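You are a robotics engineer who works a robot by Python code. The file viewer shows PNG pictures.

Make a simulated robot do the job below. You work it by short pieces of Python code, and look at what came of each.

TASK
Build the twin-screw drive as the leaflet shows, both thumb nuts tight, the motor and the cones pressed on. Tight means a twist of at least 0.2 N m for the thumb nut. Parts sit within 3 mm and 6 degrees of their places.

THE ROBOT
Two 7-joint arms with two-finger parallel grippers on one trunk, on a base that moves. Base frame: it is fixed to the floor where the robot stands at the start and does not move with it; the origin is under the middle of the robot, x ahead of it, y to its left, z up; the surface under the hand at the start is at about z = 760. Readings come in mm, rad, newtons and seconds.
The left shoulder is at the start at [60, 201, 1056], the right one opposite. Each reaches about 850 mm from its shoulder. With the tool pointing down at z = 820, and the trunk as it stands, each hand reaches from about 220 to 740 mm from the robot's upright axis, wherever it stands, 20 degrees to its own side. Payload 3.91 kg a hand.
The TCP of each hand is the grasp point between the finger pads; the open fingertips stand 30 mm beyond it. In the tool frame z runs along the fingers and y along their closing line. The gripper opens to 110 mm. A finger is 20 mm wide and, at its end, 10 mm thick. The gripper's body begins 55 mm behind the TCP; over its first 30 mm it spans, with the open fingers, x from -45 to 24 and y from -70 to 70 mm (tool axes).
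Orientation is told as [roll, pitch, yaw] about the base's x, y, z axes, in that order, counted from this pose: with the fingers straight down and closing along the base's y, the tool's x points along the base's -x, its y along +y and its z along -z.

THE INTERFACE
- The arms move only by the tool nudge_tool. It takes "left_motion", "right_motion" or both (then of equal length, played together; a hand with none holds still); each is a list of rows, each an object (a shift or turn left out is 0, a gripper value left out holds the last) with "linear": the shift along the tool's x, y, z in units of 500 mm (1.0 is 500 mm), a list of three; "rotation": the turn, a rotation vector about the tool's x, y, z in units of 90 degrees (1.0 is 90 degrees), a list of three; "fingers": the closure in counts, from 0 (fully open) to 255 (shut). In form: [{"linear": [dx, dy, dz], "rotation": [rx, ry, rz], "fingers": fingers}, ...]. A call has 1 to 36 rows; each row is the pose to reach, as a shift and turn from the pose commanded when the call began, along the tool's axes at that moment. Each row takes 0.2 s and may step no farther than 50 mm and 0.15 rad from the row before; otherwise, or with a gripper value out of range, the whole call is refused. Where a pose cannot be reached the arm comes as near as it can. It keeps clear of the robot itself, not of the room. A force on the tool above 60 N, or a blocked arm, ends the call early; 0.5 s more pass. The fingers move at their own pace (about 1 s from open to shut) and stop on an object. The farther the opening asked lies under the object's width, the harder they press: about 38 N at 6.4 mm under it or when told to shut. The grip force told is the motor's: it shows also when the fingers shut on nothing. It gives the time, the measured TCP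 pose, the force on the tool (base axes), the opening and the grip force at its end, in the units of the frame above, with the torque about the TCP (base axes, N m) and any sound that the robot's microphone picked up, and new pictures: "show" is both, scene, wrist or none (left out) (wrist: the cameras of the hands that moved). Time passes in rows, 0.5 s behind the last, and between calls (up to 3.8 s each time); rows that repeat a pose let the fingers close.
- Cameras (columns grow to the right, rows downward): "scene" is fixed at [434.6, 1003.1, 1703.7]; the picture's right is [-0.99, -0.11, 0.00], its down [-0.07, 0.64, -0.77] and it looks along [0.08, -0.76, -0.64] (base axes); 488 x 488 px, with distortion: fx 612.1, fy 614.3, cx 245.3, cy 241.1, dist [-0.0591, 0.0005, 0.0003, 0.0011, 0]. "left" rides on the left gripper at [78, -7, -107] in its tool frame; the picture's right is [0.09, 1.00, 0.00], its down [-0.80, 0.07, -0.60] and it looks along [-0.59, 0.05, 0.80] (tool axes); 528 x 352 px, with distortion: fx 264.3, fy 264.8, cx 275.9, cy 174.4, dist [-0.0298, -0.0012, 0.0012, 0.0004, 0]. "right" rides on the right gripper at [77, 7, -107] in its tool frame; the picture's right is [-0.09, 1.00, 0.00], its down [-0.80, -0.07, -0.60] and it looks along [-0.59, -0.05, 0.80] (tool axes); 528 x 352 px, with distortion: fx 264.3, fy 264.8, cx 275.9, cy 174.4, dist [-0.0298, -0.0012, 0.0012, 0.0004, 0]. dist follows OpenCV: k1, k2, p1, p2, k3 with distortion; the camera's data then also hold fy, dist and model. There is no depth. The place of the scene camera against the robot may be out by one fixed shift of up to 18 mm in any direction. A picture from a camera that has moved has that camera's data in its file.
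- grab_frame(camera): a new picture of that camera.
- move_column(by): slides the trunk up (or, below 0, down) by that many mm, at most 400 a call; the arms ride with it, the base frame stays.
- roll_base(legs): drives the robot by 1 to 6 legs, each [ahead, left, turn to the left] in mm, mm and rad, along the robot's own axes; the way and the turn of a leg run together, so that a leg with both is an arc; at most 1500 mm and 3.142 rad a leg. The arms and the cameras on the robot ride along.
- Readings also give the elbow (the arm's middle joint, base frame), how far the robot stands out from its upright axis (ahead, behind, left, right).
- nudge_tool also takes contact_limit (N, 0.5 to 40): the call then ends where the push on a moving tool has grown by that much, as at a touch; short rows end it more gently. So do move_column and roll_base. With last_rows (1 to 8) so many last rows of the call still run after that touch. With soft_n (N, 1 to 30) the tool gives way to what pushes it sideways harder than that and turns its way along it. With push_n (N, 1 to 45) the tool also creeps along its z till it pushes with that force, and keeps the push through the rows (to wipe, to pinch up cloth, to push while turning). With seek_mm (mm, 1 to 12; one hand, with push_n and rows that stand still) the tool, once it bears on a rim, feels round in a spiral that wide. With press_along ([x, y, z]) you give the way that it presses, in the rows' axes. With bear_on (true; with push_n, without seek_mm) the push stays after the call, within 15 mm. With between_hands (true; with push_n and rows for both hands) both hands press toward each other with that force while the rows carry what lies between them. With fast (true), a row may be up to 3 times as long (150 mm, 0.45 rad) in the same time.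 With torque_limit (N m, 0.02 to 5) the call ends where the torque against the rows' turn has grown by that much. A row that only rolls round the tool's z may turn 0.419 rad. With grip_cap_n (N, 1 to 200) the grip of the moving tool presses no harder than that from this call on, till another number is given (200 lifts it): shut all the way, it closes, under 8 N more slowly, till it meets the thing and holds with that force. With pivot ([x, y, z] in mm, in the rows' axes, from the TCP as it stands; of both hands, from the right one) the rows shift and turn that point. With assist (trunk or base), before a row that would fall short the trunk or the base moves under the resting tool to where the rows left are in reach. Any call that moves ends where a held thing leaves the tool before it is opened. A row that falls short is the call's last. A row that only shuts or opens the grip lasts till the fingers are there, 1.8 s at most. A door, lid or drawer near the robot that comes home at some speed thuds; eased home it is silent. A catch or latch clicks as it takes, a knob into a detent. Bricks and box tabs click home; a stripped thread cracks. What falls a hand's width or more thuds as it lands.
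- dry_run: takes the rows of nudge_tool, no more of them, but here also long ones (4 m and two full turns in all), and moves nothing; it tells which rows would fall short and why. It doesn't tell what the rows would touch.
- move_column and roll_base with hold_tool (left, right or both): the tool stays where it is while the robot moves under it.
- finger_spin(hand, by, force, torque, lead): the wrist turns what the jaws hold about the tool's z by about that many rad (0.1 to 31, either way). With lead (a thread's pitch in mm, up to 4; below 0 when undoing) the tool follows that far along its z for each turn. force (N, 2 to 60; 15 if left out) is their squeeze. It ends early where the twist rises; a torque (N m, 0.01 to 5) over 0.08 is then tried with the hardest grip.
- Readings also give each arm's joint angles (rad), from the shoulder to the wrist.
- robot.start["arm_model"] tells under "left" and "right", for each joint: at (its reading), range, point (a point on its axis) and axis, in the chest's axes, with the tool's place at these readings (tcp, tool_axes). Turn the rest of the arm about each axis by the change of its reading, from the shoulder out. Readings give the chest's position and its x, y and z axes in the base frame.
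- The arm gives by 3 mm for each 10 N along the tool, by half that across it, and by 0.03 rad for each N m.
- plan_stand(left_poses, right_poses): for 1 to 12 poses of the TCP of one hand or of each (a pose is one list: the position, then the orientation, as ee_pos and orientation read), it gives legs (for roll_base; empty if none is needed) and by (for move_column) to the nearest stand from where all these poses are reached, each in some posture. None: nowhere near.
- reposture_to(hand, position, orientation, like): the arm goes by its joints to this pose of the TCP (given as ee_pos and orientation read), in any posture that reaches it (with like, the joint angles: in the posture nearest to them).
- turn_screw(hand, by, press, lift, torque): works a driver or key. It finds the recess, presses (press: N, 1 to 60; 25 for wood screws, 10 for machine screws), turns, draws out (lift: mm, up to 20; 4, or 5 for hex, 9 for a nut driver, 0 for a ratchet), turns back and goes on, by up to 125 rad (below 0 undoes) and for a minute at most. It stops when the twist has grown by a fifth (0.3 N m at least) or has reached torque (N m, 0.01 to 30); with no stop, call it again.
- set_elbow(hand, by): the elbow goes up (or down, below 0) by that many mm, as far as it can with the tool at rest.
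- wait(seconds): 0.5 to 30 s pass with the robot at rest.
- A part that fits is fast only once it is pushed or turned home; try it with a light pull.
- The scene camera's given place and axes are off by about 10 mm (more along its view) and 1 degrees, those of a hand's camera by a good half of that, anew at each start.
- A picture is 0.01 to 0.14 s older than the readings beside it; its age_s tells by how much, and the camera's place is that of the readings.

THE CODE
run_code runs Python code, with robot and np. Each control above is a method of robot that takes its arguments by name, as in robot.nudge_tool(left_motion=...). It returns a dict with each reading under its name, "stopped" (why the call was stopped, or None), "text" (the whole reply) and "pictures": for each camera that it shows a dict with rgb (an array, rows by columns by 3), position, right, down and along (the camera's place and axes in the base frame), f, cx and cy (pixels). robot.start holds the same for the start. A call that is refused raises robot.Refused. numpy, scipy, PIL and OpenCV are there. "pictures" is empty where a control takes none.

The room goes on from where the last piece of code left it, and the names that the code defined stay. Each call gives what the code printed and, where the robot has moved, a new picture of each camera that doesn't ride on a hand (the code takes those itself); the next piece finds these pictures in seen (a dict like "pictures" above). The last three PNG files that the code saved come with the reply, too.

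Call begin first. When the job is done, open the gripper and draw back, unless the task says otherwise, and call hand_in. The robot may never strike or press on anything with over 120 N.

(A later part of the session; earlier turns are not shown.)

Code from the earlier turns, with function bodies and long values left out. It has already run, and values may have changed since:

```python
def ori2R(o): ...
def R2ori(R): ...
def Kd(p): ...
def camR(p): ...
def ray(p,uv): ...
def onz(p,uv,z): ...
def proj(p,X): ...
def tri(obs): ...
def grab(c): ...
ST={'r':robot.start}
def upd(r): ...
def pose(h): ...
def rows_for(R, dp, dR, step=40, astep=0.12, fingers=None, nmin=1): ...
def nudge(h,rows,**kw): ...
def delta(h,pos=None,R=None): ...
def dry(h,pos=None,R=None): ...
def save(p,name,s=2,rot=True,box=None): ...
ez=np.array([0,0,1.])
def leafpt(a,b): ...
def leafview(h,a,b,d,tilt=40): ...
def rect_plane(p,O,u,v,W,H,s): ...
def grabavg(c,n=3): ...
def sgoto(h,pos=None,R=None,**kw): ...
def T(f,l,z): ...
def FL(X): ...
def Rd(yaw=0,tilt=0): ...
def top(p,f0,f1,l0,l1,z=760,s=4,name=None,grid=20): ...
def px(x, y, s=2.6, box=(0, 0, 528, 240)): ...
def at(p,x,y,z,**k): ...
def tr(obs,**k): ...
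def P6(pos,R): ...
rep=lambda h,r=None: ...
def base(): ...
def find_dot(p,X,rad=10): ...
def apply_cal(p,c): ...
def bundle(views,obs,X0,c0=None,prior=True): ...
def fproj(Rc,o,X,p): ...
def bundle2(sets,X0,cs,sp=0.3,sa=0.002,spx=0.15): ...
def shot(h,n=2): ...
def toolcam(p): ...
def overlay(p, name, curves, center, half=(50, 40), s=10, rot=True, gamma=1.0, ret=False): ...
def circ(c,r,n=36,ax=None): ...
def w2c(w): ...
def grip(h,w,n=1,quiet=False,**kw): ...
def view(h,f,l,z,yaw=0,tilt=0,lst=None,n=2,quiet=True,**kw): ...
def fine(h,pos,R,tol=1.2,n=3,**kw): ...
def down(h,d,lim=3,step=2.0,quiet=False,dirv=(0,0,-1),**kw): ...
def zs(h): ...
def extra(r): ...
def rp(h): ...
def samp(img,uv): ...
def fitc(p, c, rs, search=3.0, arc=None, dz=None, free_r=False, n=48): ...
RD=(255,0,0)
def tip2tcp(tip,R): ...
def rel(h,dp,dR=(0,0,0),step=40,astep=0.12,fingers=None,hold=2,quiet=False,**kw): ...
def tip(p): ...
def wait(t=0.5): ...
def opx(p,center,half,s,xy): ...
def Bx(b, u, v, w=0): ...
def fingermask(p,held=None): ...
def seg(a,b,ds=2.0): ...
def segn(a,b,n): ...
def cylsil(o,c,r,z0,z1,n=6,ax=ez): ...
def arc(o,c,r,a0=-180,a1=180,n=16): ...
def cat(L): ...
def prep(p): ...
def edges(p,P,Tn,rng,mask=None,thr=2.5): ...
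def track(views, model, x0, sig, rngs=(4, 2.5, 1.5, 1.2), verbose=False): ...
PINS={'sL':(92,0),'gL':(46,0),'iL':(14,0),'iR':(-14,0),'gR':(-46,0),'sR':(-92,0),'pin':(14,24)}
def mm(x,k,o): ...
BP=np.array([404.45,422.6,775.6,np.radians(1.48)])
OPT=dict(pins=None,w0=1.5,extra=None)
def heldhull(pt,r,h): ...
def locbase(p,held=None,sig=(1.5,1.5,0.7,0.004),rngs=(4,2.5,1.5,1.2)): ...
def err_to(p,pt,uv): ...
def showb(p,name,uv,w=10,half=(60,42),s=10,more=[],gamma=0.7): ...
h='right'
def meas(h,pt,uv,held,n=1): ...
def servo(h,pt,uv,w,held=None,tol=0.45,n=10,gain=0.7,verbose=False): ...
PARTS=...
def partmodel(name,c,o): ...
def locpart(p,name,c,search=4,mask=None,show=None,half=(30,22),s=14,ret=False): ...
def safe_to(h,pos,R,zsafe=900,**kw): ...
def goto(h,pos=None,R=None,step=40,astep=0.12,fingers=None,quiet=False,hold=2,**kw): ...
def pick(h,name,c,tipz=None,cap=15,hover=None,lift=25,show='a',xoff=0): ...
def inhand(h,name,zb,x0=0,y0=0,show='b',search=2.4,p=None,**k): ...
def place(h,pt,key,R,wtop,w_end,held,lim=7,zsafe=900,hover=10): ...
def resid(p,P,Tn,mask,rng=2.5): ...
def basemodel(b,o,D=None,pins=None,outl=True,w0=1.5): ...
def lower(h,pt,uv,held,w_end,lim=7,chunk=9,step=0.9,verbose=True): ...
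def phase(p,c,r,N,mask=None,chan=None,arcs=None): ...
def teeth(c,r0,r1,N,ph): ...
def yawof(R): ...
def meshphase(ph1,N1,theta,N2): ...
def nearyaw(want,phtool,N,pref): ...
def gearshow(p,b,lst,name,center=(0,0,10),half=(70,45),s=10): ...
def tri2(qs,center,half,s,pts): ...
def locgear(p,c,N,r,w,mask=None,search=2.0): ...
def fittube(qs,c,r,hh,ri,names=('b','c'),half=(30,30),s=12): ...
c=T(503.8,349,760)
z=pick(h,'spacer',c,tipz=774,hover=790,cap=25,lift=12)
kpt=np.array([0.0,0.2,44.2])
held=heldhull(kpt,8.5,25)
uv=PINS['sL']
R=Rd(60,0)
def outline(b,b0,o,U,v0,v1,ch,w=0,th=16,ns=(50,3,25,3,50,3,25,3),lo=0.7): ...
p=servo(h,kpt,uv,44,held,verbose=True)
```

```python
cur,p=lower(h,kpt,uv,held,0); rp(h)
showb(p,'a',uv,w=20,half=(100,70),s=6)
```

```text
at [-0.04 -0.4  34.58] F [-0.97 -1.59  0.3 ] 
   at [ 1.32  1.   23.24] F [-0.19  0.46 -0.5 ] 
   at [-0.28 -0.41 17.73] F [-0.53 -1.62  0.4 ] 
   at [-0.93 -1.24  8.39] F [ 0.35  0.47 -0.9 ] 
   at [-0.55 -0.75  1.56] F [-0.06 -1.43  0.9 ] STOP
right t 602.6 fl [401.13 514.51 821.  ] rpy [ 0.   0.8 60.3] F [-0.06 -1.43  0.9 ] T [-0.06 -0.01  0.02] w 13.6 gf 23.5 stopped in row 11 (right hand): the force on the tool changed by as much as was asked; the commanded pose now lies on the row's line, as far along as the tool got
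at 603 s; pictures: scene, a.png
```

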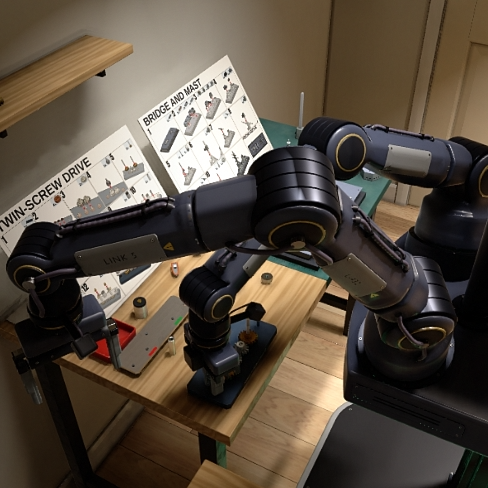

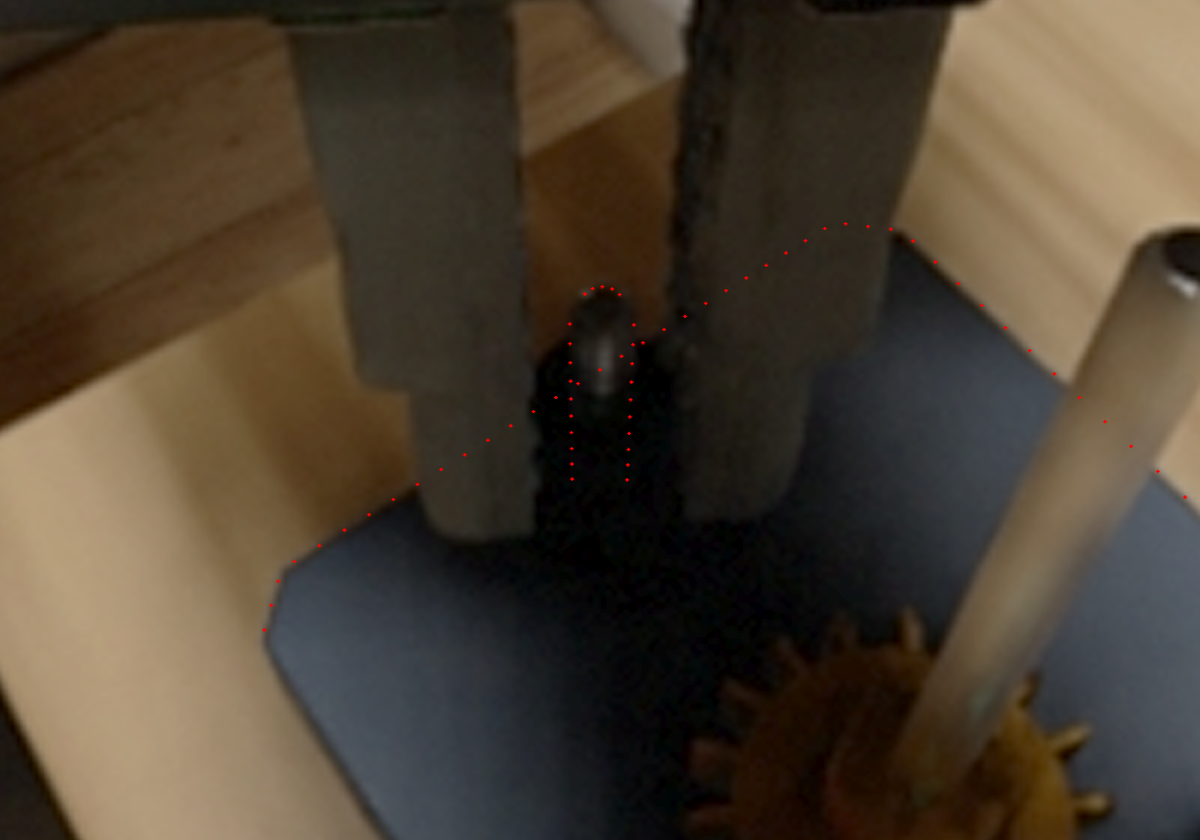

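```python
grip(h,26,quiet=True); rel(h,[0,0,40],step=8,quiet=True,hold=0); rel(h,[0,0,80],step=15,quiet=True)
sgoto(h,T(430,330,945),Rd(0,0),quiet=True,hold=0)
R=Rd(-70,0)
safe_to(h,T(432,291,860),R,940,fingers=w2c(30)); print(ST['r']['right_joint angles'])
p=shot(h); c=locpart(p,'spacer',T(432,291,760),7,show='a',half=(40,30)); save(p,'b',2)
```

```text
[-1.007, 1.009, -0.429, 1.744, 0.161, 0.674, 1.812]
   spacer [434.75 291.12 760.  ] 40 / 47
at 613 s; pictures: scene, a.png, b.png
```

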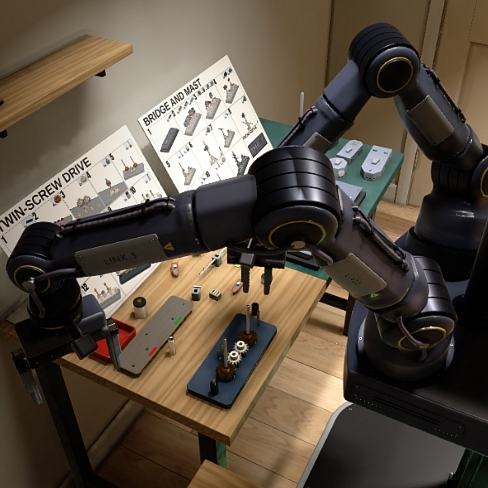

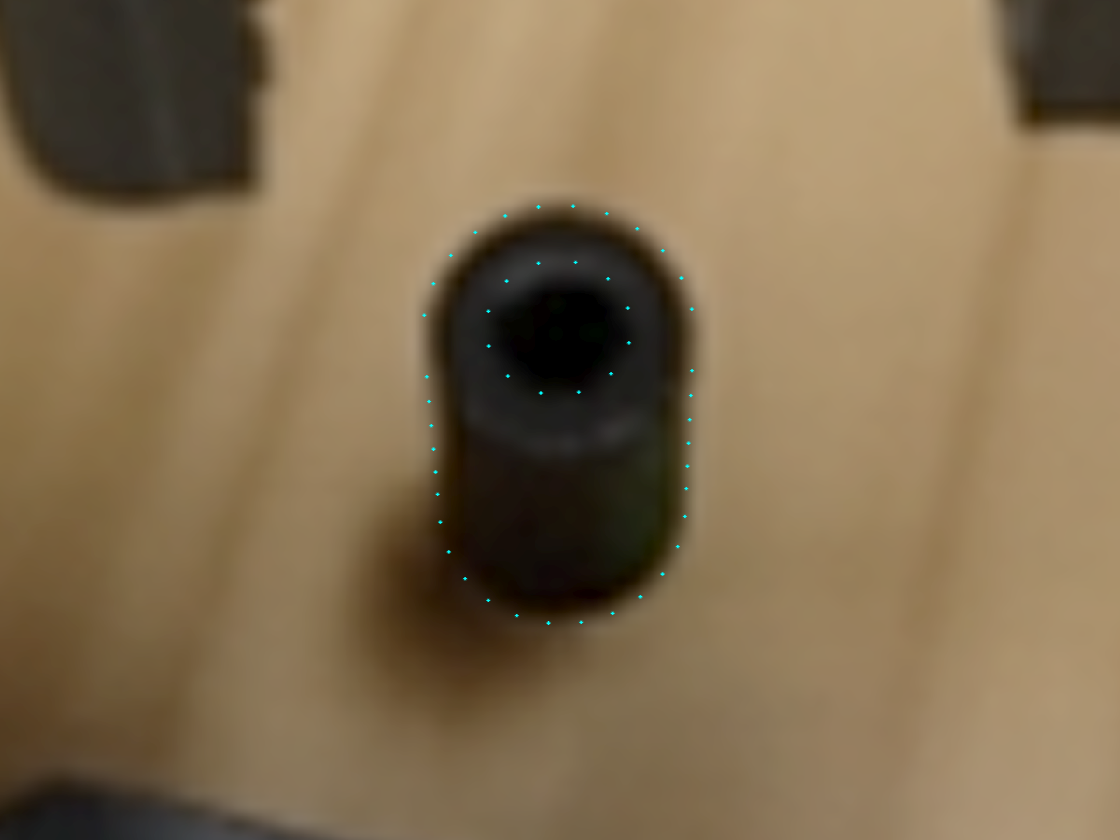

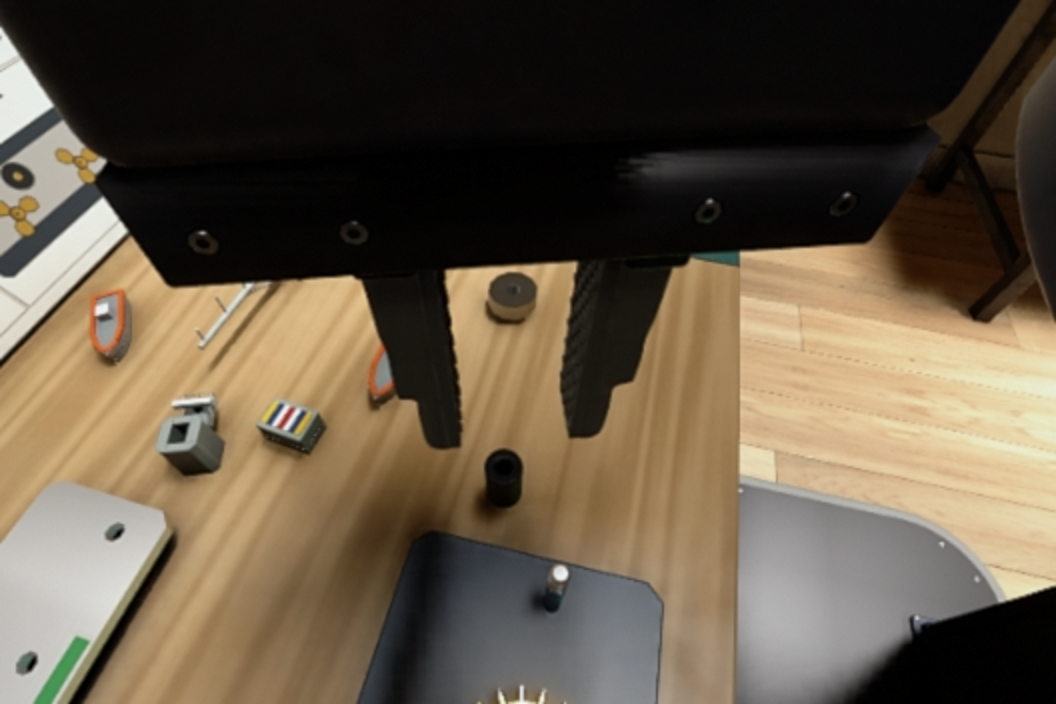

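```python
z=pick(h,'spacer',c,tipz=775,hover=790,cap=25,lift=12)
kpt=inhand(h,'spacer',30+z-760,half=(30,30),s=13); kpt[1]=0.5*kpt[1]
held=heldhull(kpt,8.5,25)
uv=PINS['sR']; R=Rd(-70,0)
if abs(ST['r']['right_width']-13.7)<1 and abs(kpt[0])<2.5:
    safe_to(h,Bx(BP,*uv,58)-R@kpt,R,885)
    p=servo(h,kpt,uv,44,held); print(p['info'])
    cur,p=lower(h,kpt,uv,held,0); rp(h)
    showb(p,'c',uv,w=20,half=(100,70),s=6)
```

```text
spacer [433.46 289.59 760.  ] 33 / 38
   spacer [433.49 289.56 760.  ] 33 / 38
   spacer [434.26 289.74 760.  ] 33 / 36
   off [-0.25  0.05  0.  ]
right t 620.9 fl [433.5  288.58 806.5 ] rpy [  0.    -0.11 -69.99] Fm [-0.08 -0.03 -0.07] T [-0.02  0.01  0.  ] w 13.8 gf 22.0 
   tip z 775.3691128008902 775.4903928409493 776.5
right t 621.7 fl [436.14 290.31 817.4 ] rpy [  0.    -0.11 -69.99] Fm [-0.44  0.41  0.04] T [ 0.02 -0.01  0.02] w 13.8 gf 21.9 
   spacer [435.53 291.91 771.41] 21 / 30
   in hand [ 0.66  0.45 45.42]
  servo 9 [ 0.8  -0.23  0.02] base [404.71 421.47 774.46] 1.44 64 71
{'n': 71, 'inl': 64, 'mad': 0.10420211896099331, 'sd': array([0.11, 0.14, 0.22, 0.  ])}
   at [-0.46  0.54 35.13] F [ 0.55 -1.07 -0.5 ] 
   at [-0.08  0.23 27.08] F [-0.56  5.07  2.  ] 
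   at [-0.29  0.43 18.1 ] F [0.52 3.23 1.9 ] 
   at [-0.33  0.9   8.82] F [ 0.41 -0.48  0.8 ] 
   at [-0.31  0.68  1.46] F [-0.02  0.85  0.1 ] STOP
right t 644.8 fl [406.35 328.38 821.4 ] rpy [  0.23   0.34 -69.93] F [-0.02  0.85  0.1 ] T [ 0.01  0.   -0.03] w 13.8 gf 22.0 stopped in row 11 (right hand): the force on the tool changed by as much as was asked; the commanded pose now lies on the row's line, as far along as the tool got
at 645 s; pictures: scene, a.png, b.png, c.png
```

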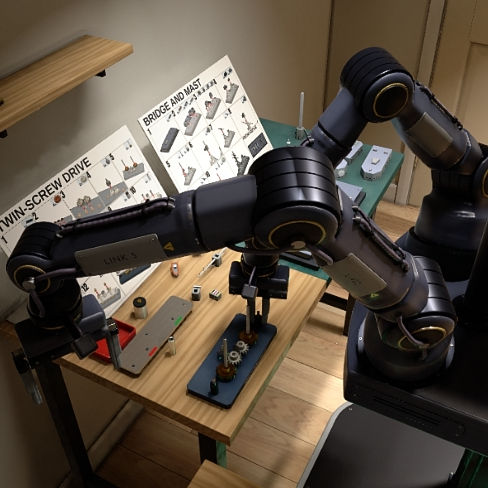

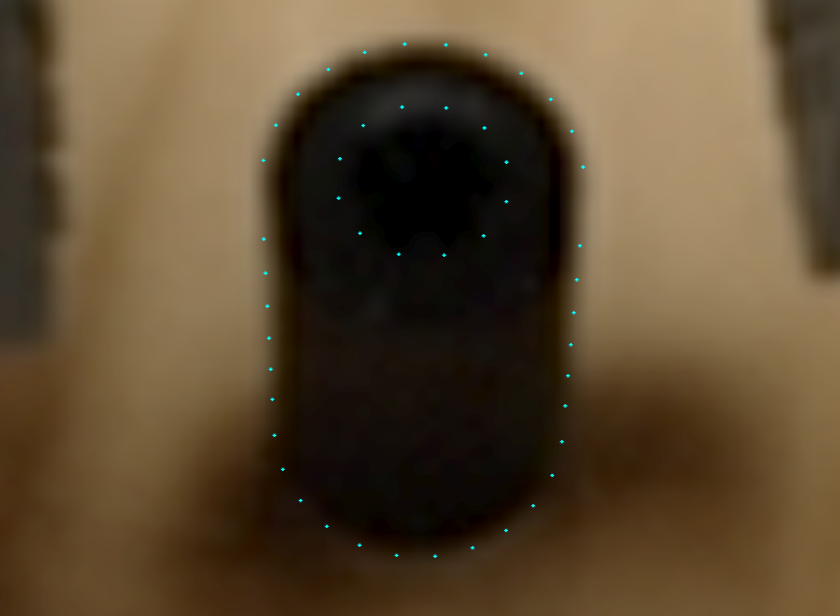

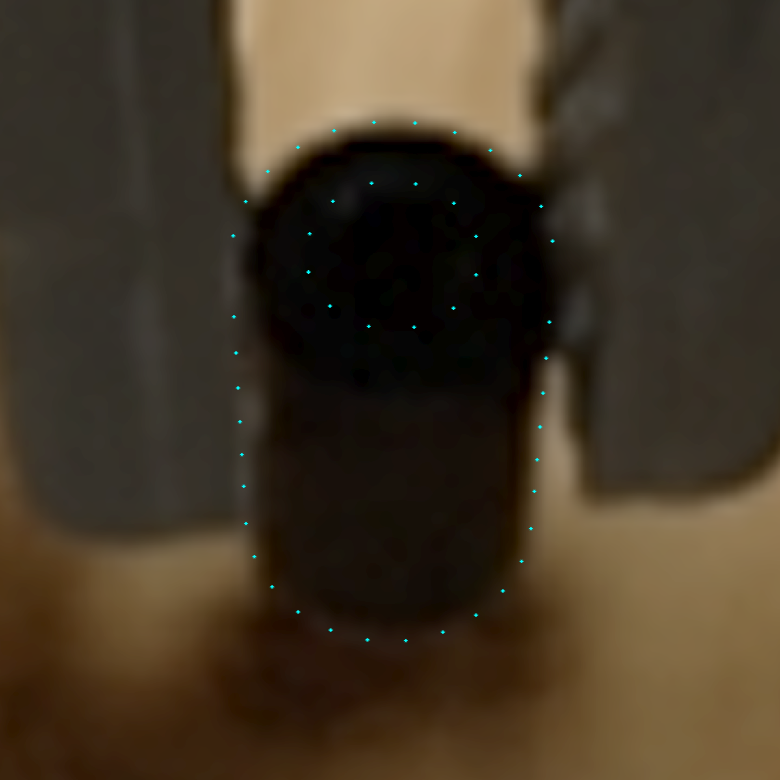

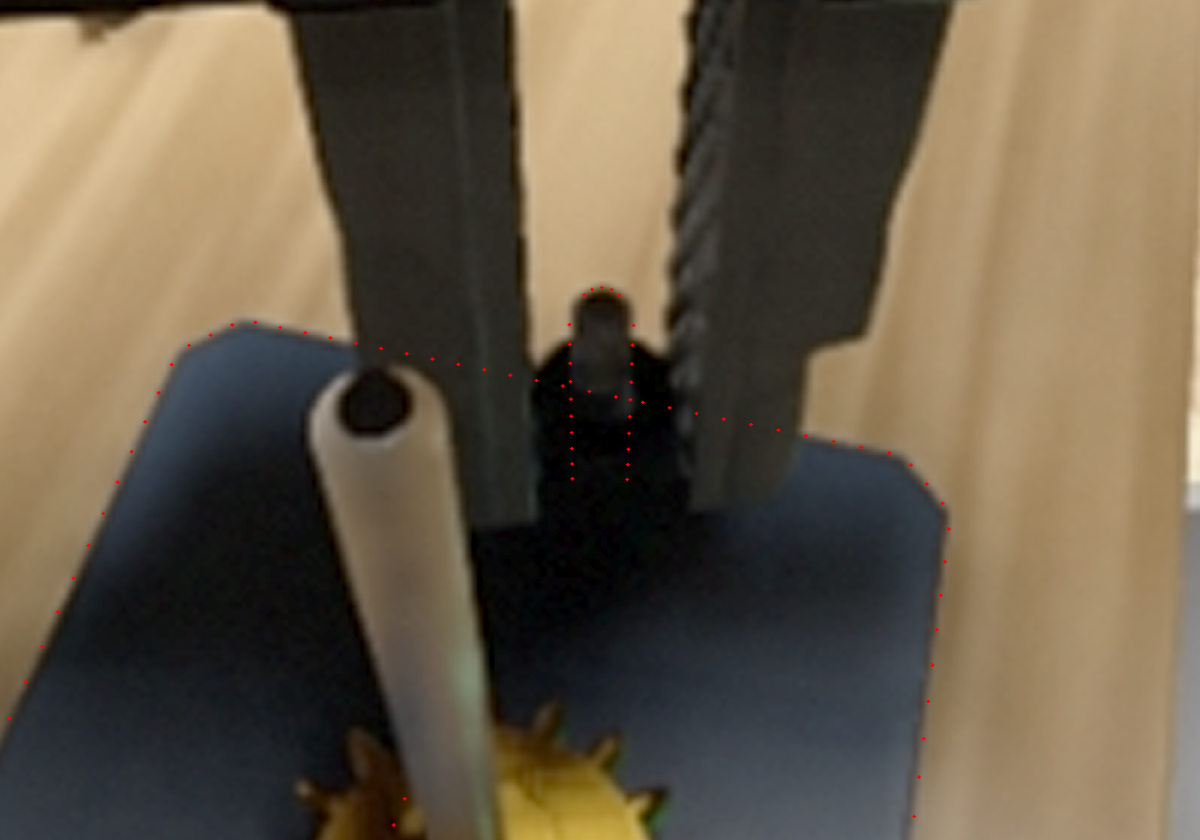

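```python
grip(h,26,quiet=True); rel(h,[0,0,40],step=8,quiet=True,hold=0); rel(h,[0,0,90],step=15,quiet=True)
goto('right',T(450,100,980),Rd(0,0),quiet=True)
h='left'
goto(h,T(560,500,980),Rd(0,0),quiet=True,hold=0)
PV=[]
view(h,580,440,900,0,0,PV,3); view(h,575,440,900,0,25,PV,3)
goto(h,T(575,440,930),Rd(0,0),quiet=True,hold=0)
view(h,580,450,910,-90,0,PV,3)
for p,n in zip(PV,'abc'): overlay(p,n,[],T(580,441,775),(150,80) if n!='c' else (110,110),4.6,gamma=0.8)
```

```text
at 662 s; pictures: scene, a.png, b.png, c.png
```

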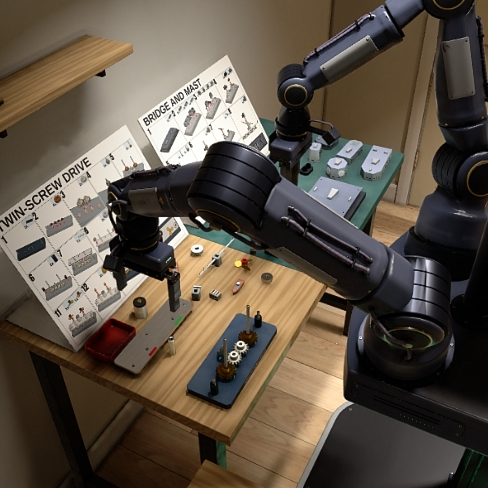

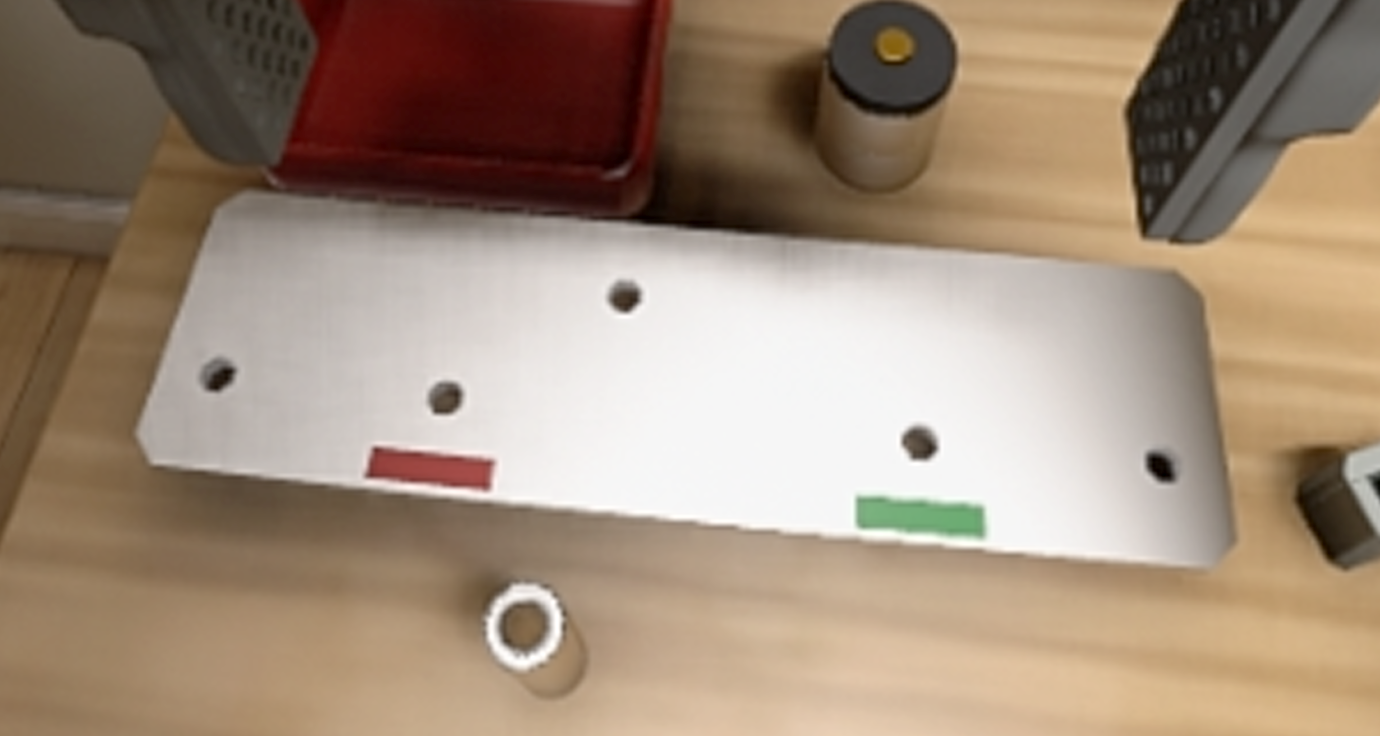

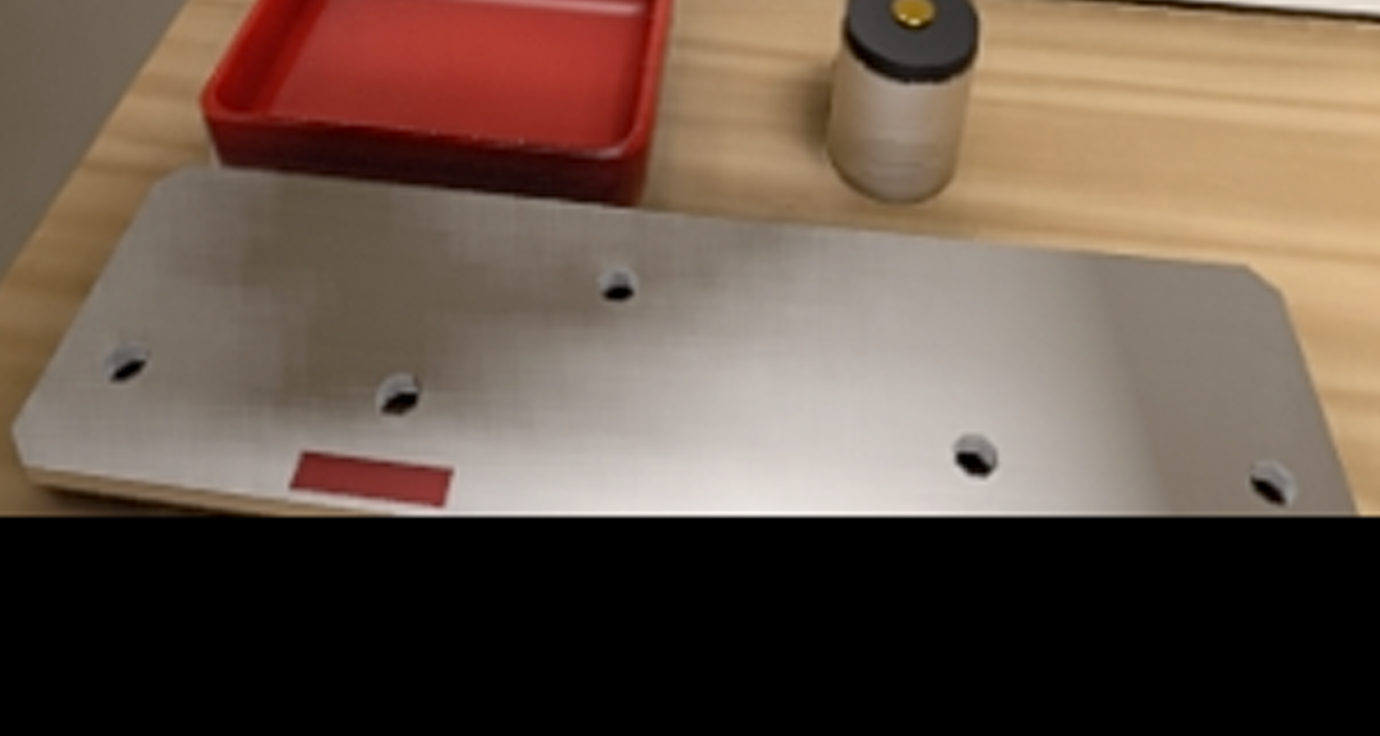

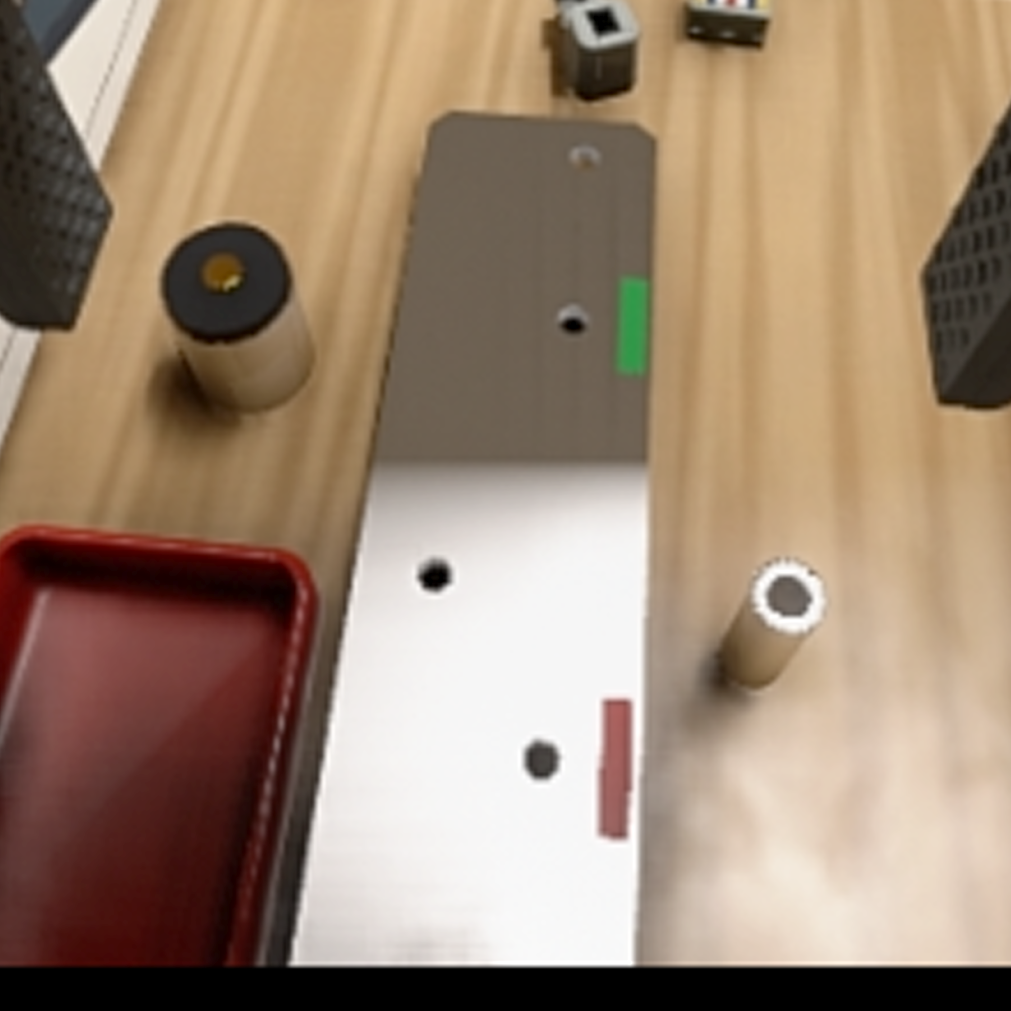

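```python
PD=dict(U=104.,v0=-17.,v1=39.,ch=5.,rh=3.5,pu=12.,pv0=-15.5,pv1=-9.)
HOLES=[(92,0),(46,0),(-46,0),(-92,0),(14,24)]
def platemodel(b,b0,o,D=None,w=0,holes=HOLES,th=4):
    D=D or PD; L=outline(b,b0,o,D['U'],D['v0'],D['v1'],D['ch'],w,th,(50,2,16,2,50,2,16,2),lo=0.25)
    for u,v in holes: L.append(arc(o,Bx(b,u,v,w),D['rh'],-180,180,10))
    for u in (46,-46):
        V=[(u-D['pu'],D['pv0']),(u+D['pu'],D['pv0']),(u+D['pu'],D['pv1']),(u-D['pu'],D['pv1'])]
        for i,n in enumerate((0,4,10,4)):
            if n: L.append(segn(Bx(b,*V[i],w),Bx(b,*V[(i+1)%4],w),n))
    return cat(L)
cen=T(580,441,775)
def t3(pts,qs=PV):
    X,e=tri([(q,opx(q,cen,(150,80) if q is not PV[2] else (110,110),4.6,u)) for q,u in zip(qs,pts) if u]); return FL(X),round(float(np.abs(e).max()),1)
for nm,u in dict(gL=[(445,397),(398,394),(541,759)],gR=[(919,442),(975,454),(572,319)],sleeve=[(524,626),None,(788,596)],motor=[(893,56),(911,22),(227,281)],tray=[(640,165),(640,150),(305,565)]).items(): print(nm,t3(u))
a1=t3([(445,397),(398,394),(541,759)])[0]; a2=t3([(919,442),(975,454),(572,319)])[0]
P0b=np.r_[(a1+a2)/2,0]; keys=list(PD)
def mm(x,k,o):
    D=dict(zip(keys,x[4:4+len(keys)])); d=x[4+len(keys):].reshape(-1,3)[k]
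    return platemodel(x[:4]+np.r_[d,0],P0b,o,D)
x,info=track([(p,fingermask(p)) for p in PV],mm,np.r_[P0b,[PD[k] for k in keys],np.zeros(9)],np.r_[2,2,2,.02,np.ones(len(keys))*1.5,np.ones(9)*.5],(5,3,2,1.5,1.2))
print(x[:3],np.degrees(x[3]),{k:round(float(v),2) for k,v in zip(keys,x[4:])},x[4+len(keys):],info['inl'],info['n'])
PD=dict(zip(keys,x[4:4+len(keys)])); PLT=x[:4].copy()
for k,n in enumerate('abc'): overlay(PV[k],n,[(mm(x,k,PV[k]['position'])[0],RD)],cen,(150,80) if n!='c' else (110,110),4.6,gamma=0.8)
```

```text
gL (array([569.35, 488.05, 775.33]), 1.0)
gR (array([569.41, 395.8 , 776.08]), 1.0)
sleeve (array([527.37, 461.84, 799.58]), 0.4)
motor (array([643.75, 404.15, 796.  ]), 1.0)
tray (array([620.26, 456.43, 778.92]), 2.3)
[569.16 441.78 776.34] 0.17860803251606433 {'U': 104.03, 'v0': -18.16, 'v1': 40.02, 'ch': 5.18, 'rh': 3.24, 'pu': 11.89, 'pv0': -15.5, 'pv1': -10.57} [ 0.05  0.04 -0.08  0.17 -0.77  0.07 -0.31  1.14  0.05] 447 494
at 662 s; pictures: a.png, b.png, c.png
```

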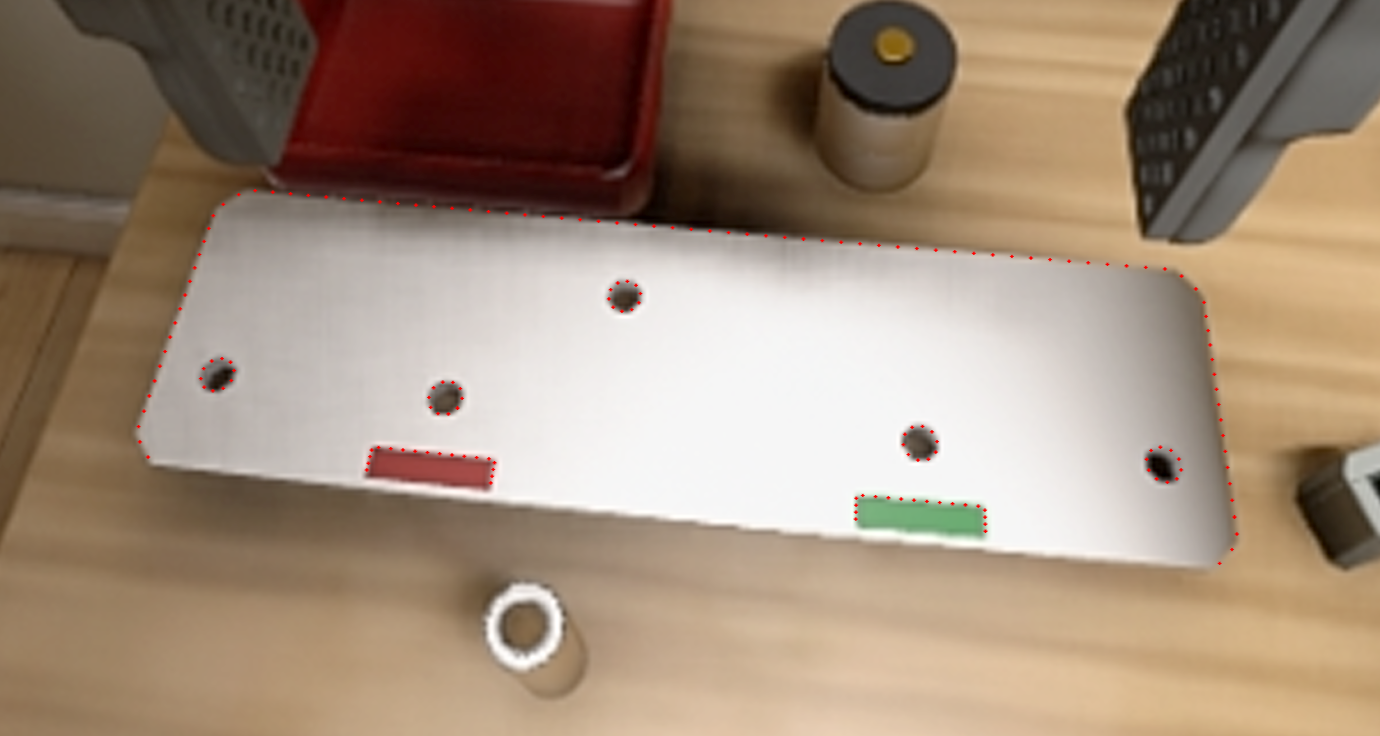

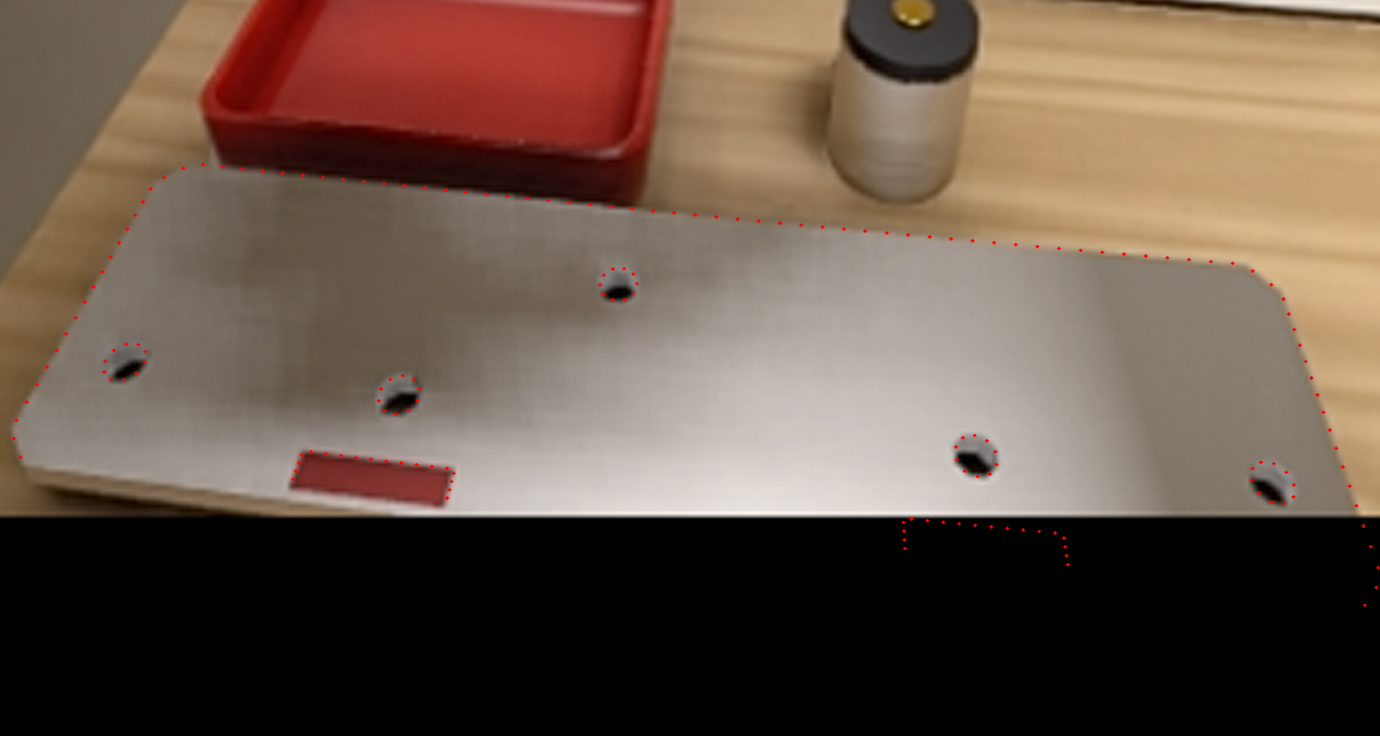

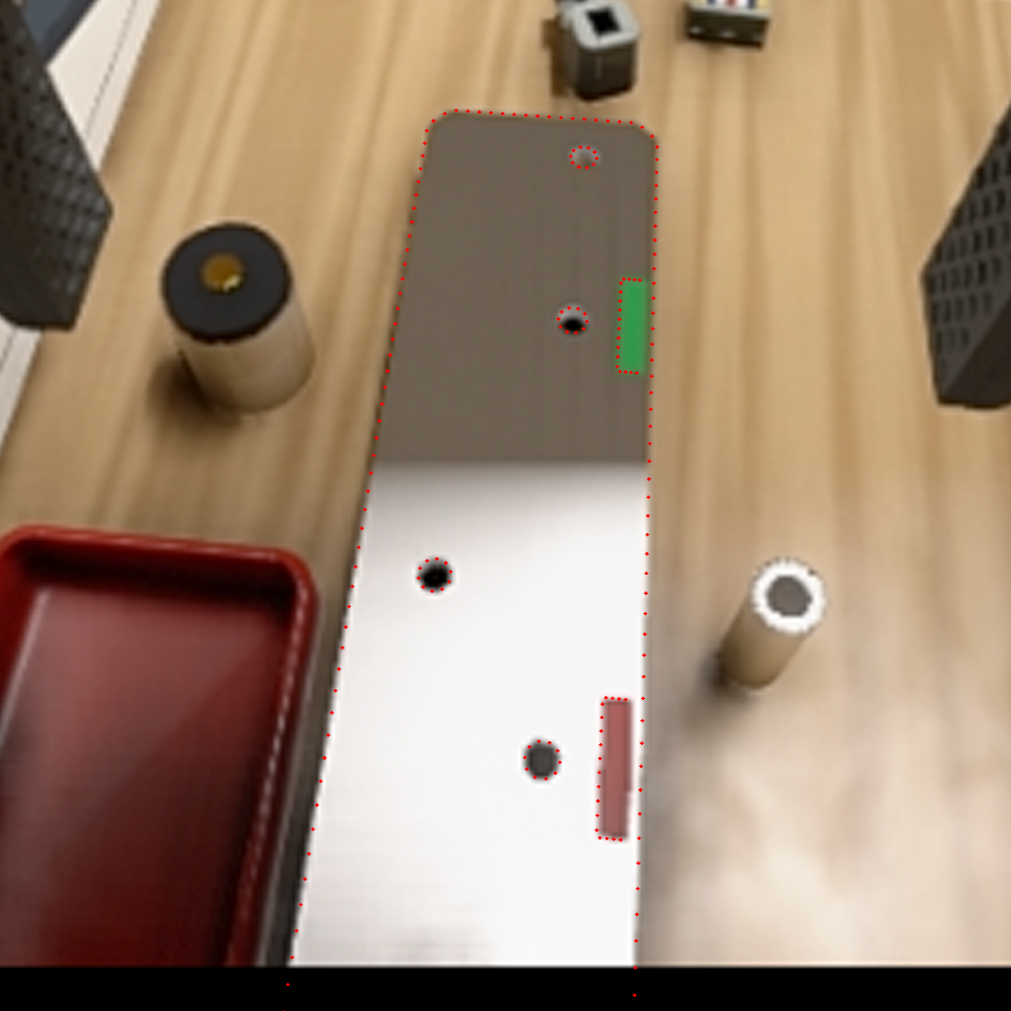

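```python
goto(h,T(570,600,910),Rd(-90,0),quiet=True,hold=0)
p=view(h,545,600,825,-80,42,n=3)
save(p,'a',2.6,box=(0,0,528,240)); overlay(p,'b',[],T(575,520,770),(70,40),10,gamma=0.55);
```

```text
at 665 s; pictures: scene, a.png, b.png
```

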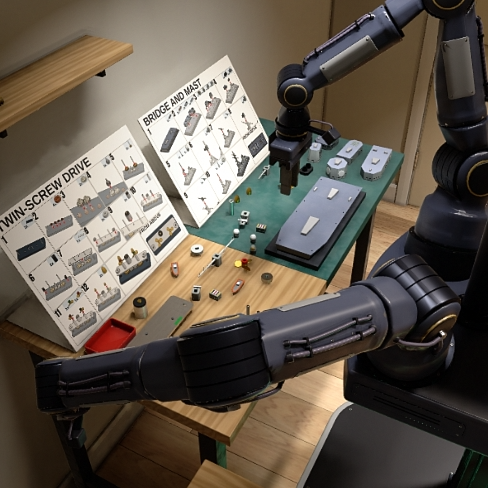

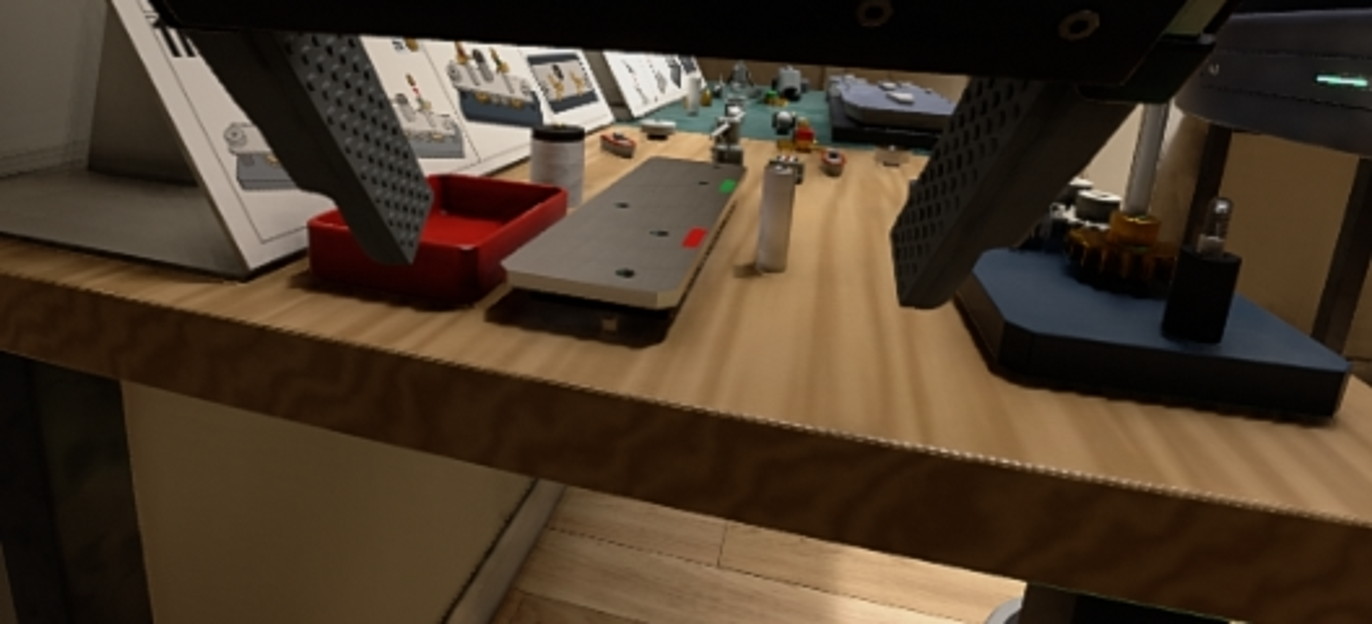

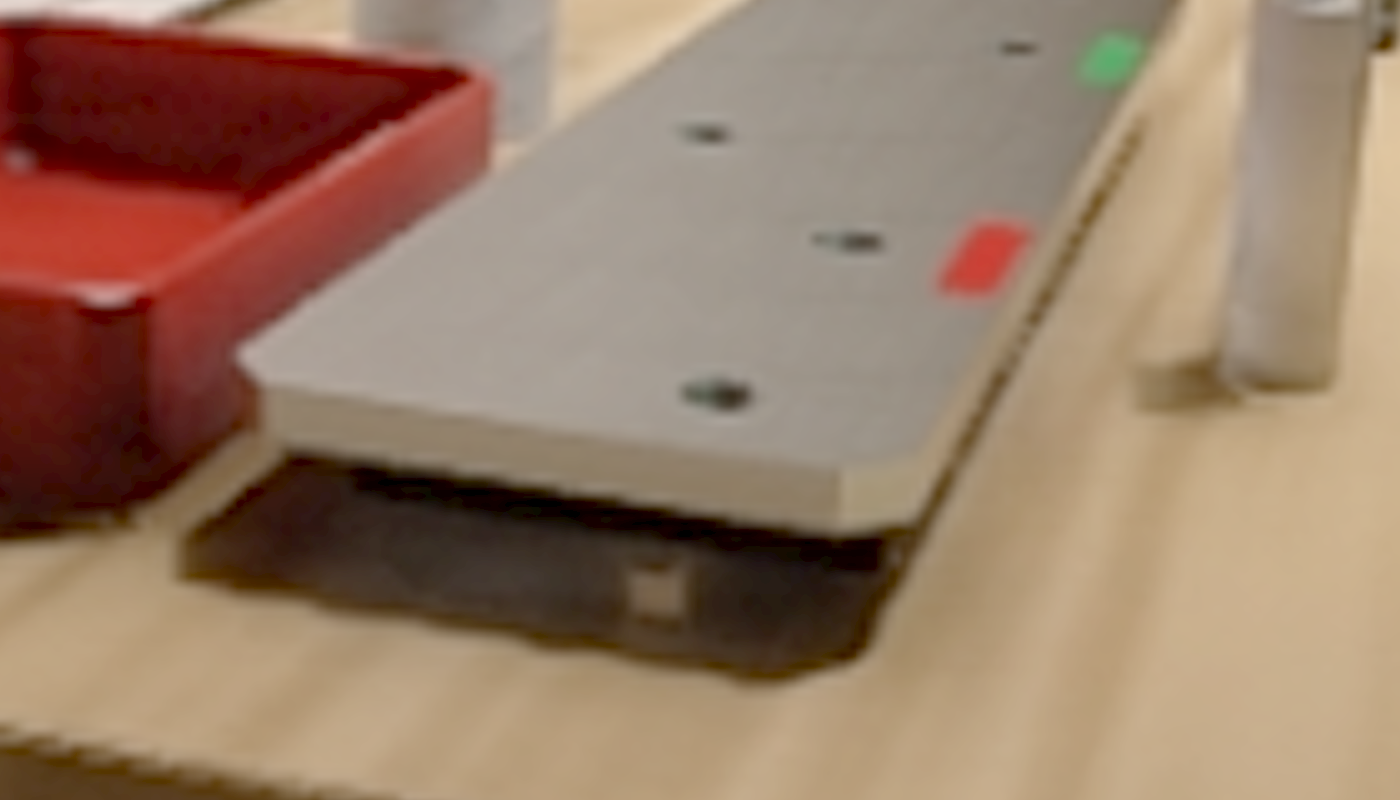

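```python
goto(h,T(560,600,900),Rd(-90,0),quiet=True,hold=0)
def locplate(p,b0,sig=(1.5,1.5,0.7,0.004),w=0,rngs=(4,2.5,1.5,1.2),mask=None,holes=HOLES):
    mod=lambda x,k,o: platemodel(x,b0,o,None,w,holes,5)
    x,info=track([(p,fingermask(p) if mask is None else mask)],mod,b0,sig,rngs); p['pmod']=mod(x,0,p['position'])[0]; p['pinfo']=info; return x
R=Rd(-90+0.18,0)
safe_to(h,Bx(PLT,-5,11,70),R,890,fingers=w2c(68))
def plate_servo(w,n=4,tol=0.7):
    for i in range(n):
        p=shot(h,2); b=locplate(p,PLT); e=Bx(b,-5,10.93,w)-tip(p); dy=np.degrees(b[3])-90-yawof(p['R'])
        print(FL(e),round(dy,2),b[:3],p['pinfo']['inl'],p['pinfo']['n'],np.degrees(R2ori(p['R'])[:2]))
        if (np.linalg.norm(e[:2])<tol and abs(e[2])<1.2 and abs(dy)<0.3) or i==n-1: break
        r=rel(h,e*np.where(np.abs(e)>2.5,1,0.8),dR=[0,0,np.radians(dy)],step=5,quiet=True,contact_limit=3)
        if r['stopped']: break
    return p,b
p,b=plate_servo(6)
overlay(p,'a',[(p['pmod'],RD)],Bx(b,10,11),(140,100),4.6,gamma=0.8);
```

```text
[ -0.84  -1.42 -34.35] -0.14 [568.59 442.65 776.12] 143 155 [-0.13  0.31]
[-1.15 -0.5   1.02] -0.16 [570.31 441.25 777.54] 110 129 [-0.09  0.28]
[ 0.68 -0.45  0.88] -0.2 [569.38 442.12 776.07] 117 129 [-0.03  0.38]
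[-0.27 -0.66 -0.55] 0.32 [568.79 441.67 777.  ] 113 133 [-0.14  0.18]
at 675 s; pictures: scene, a.png
```

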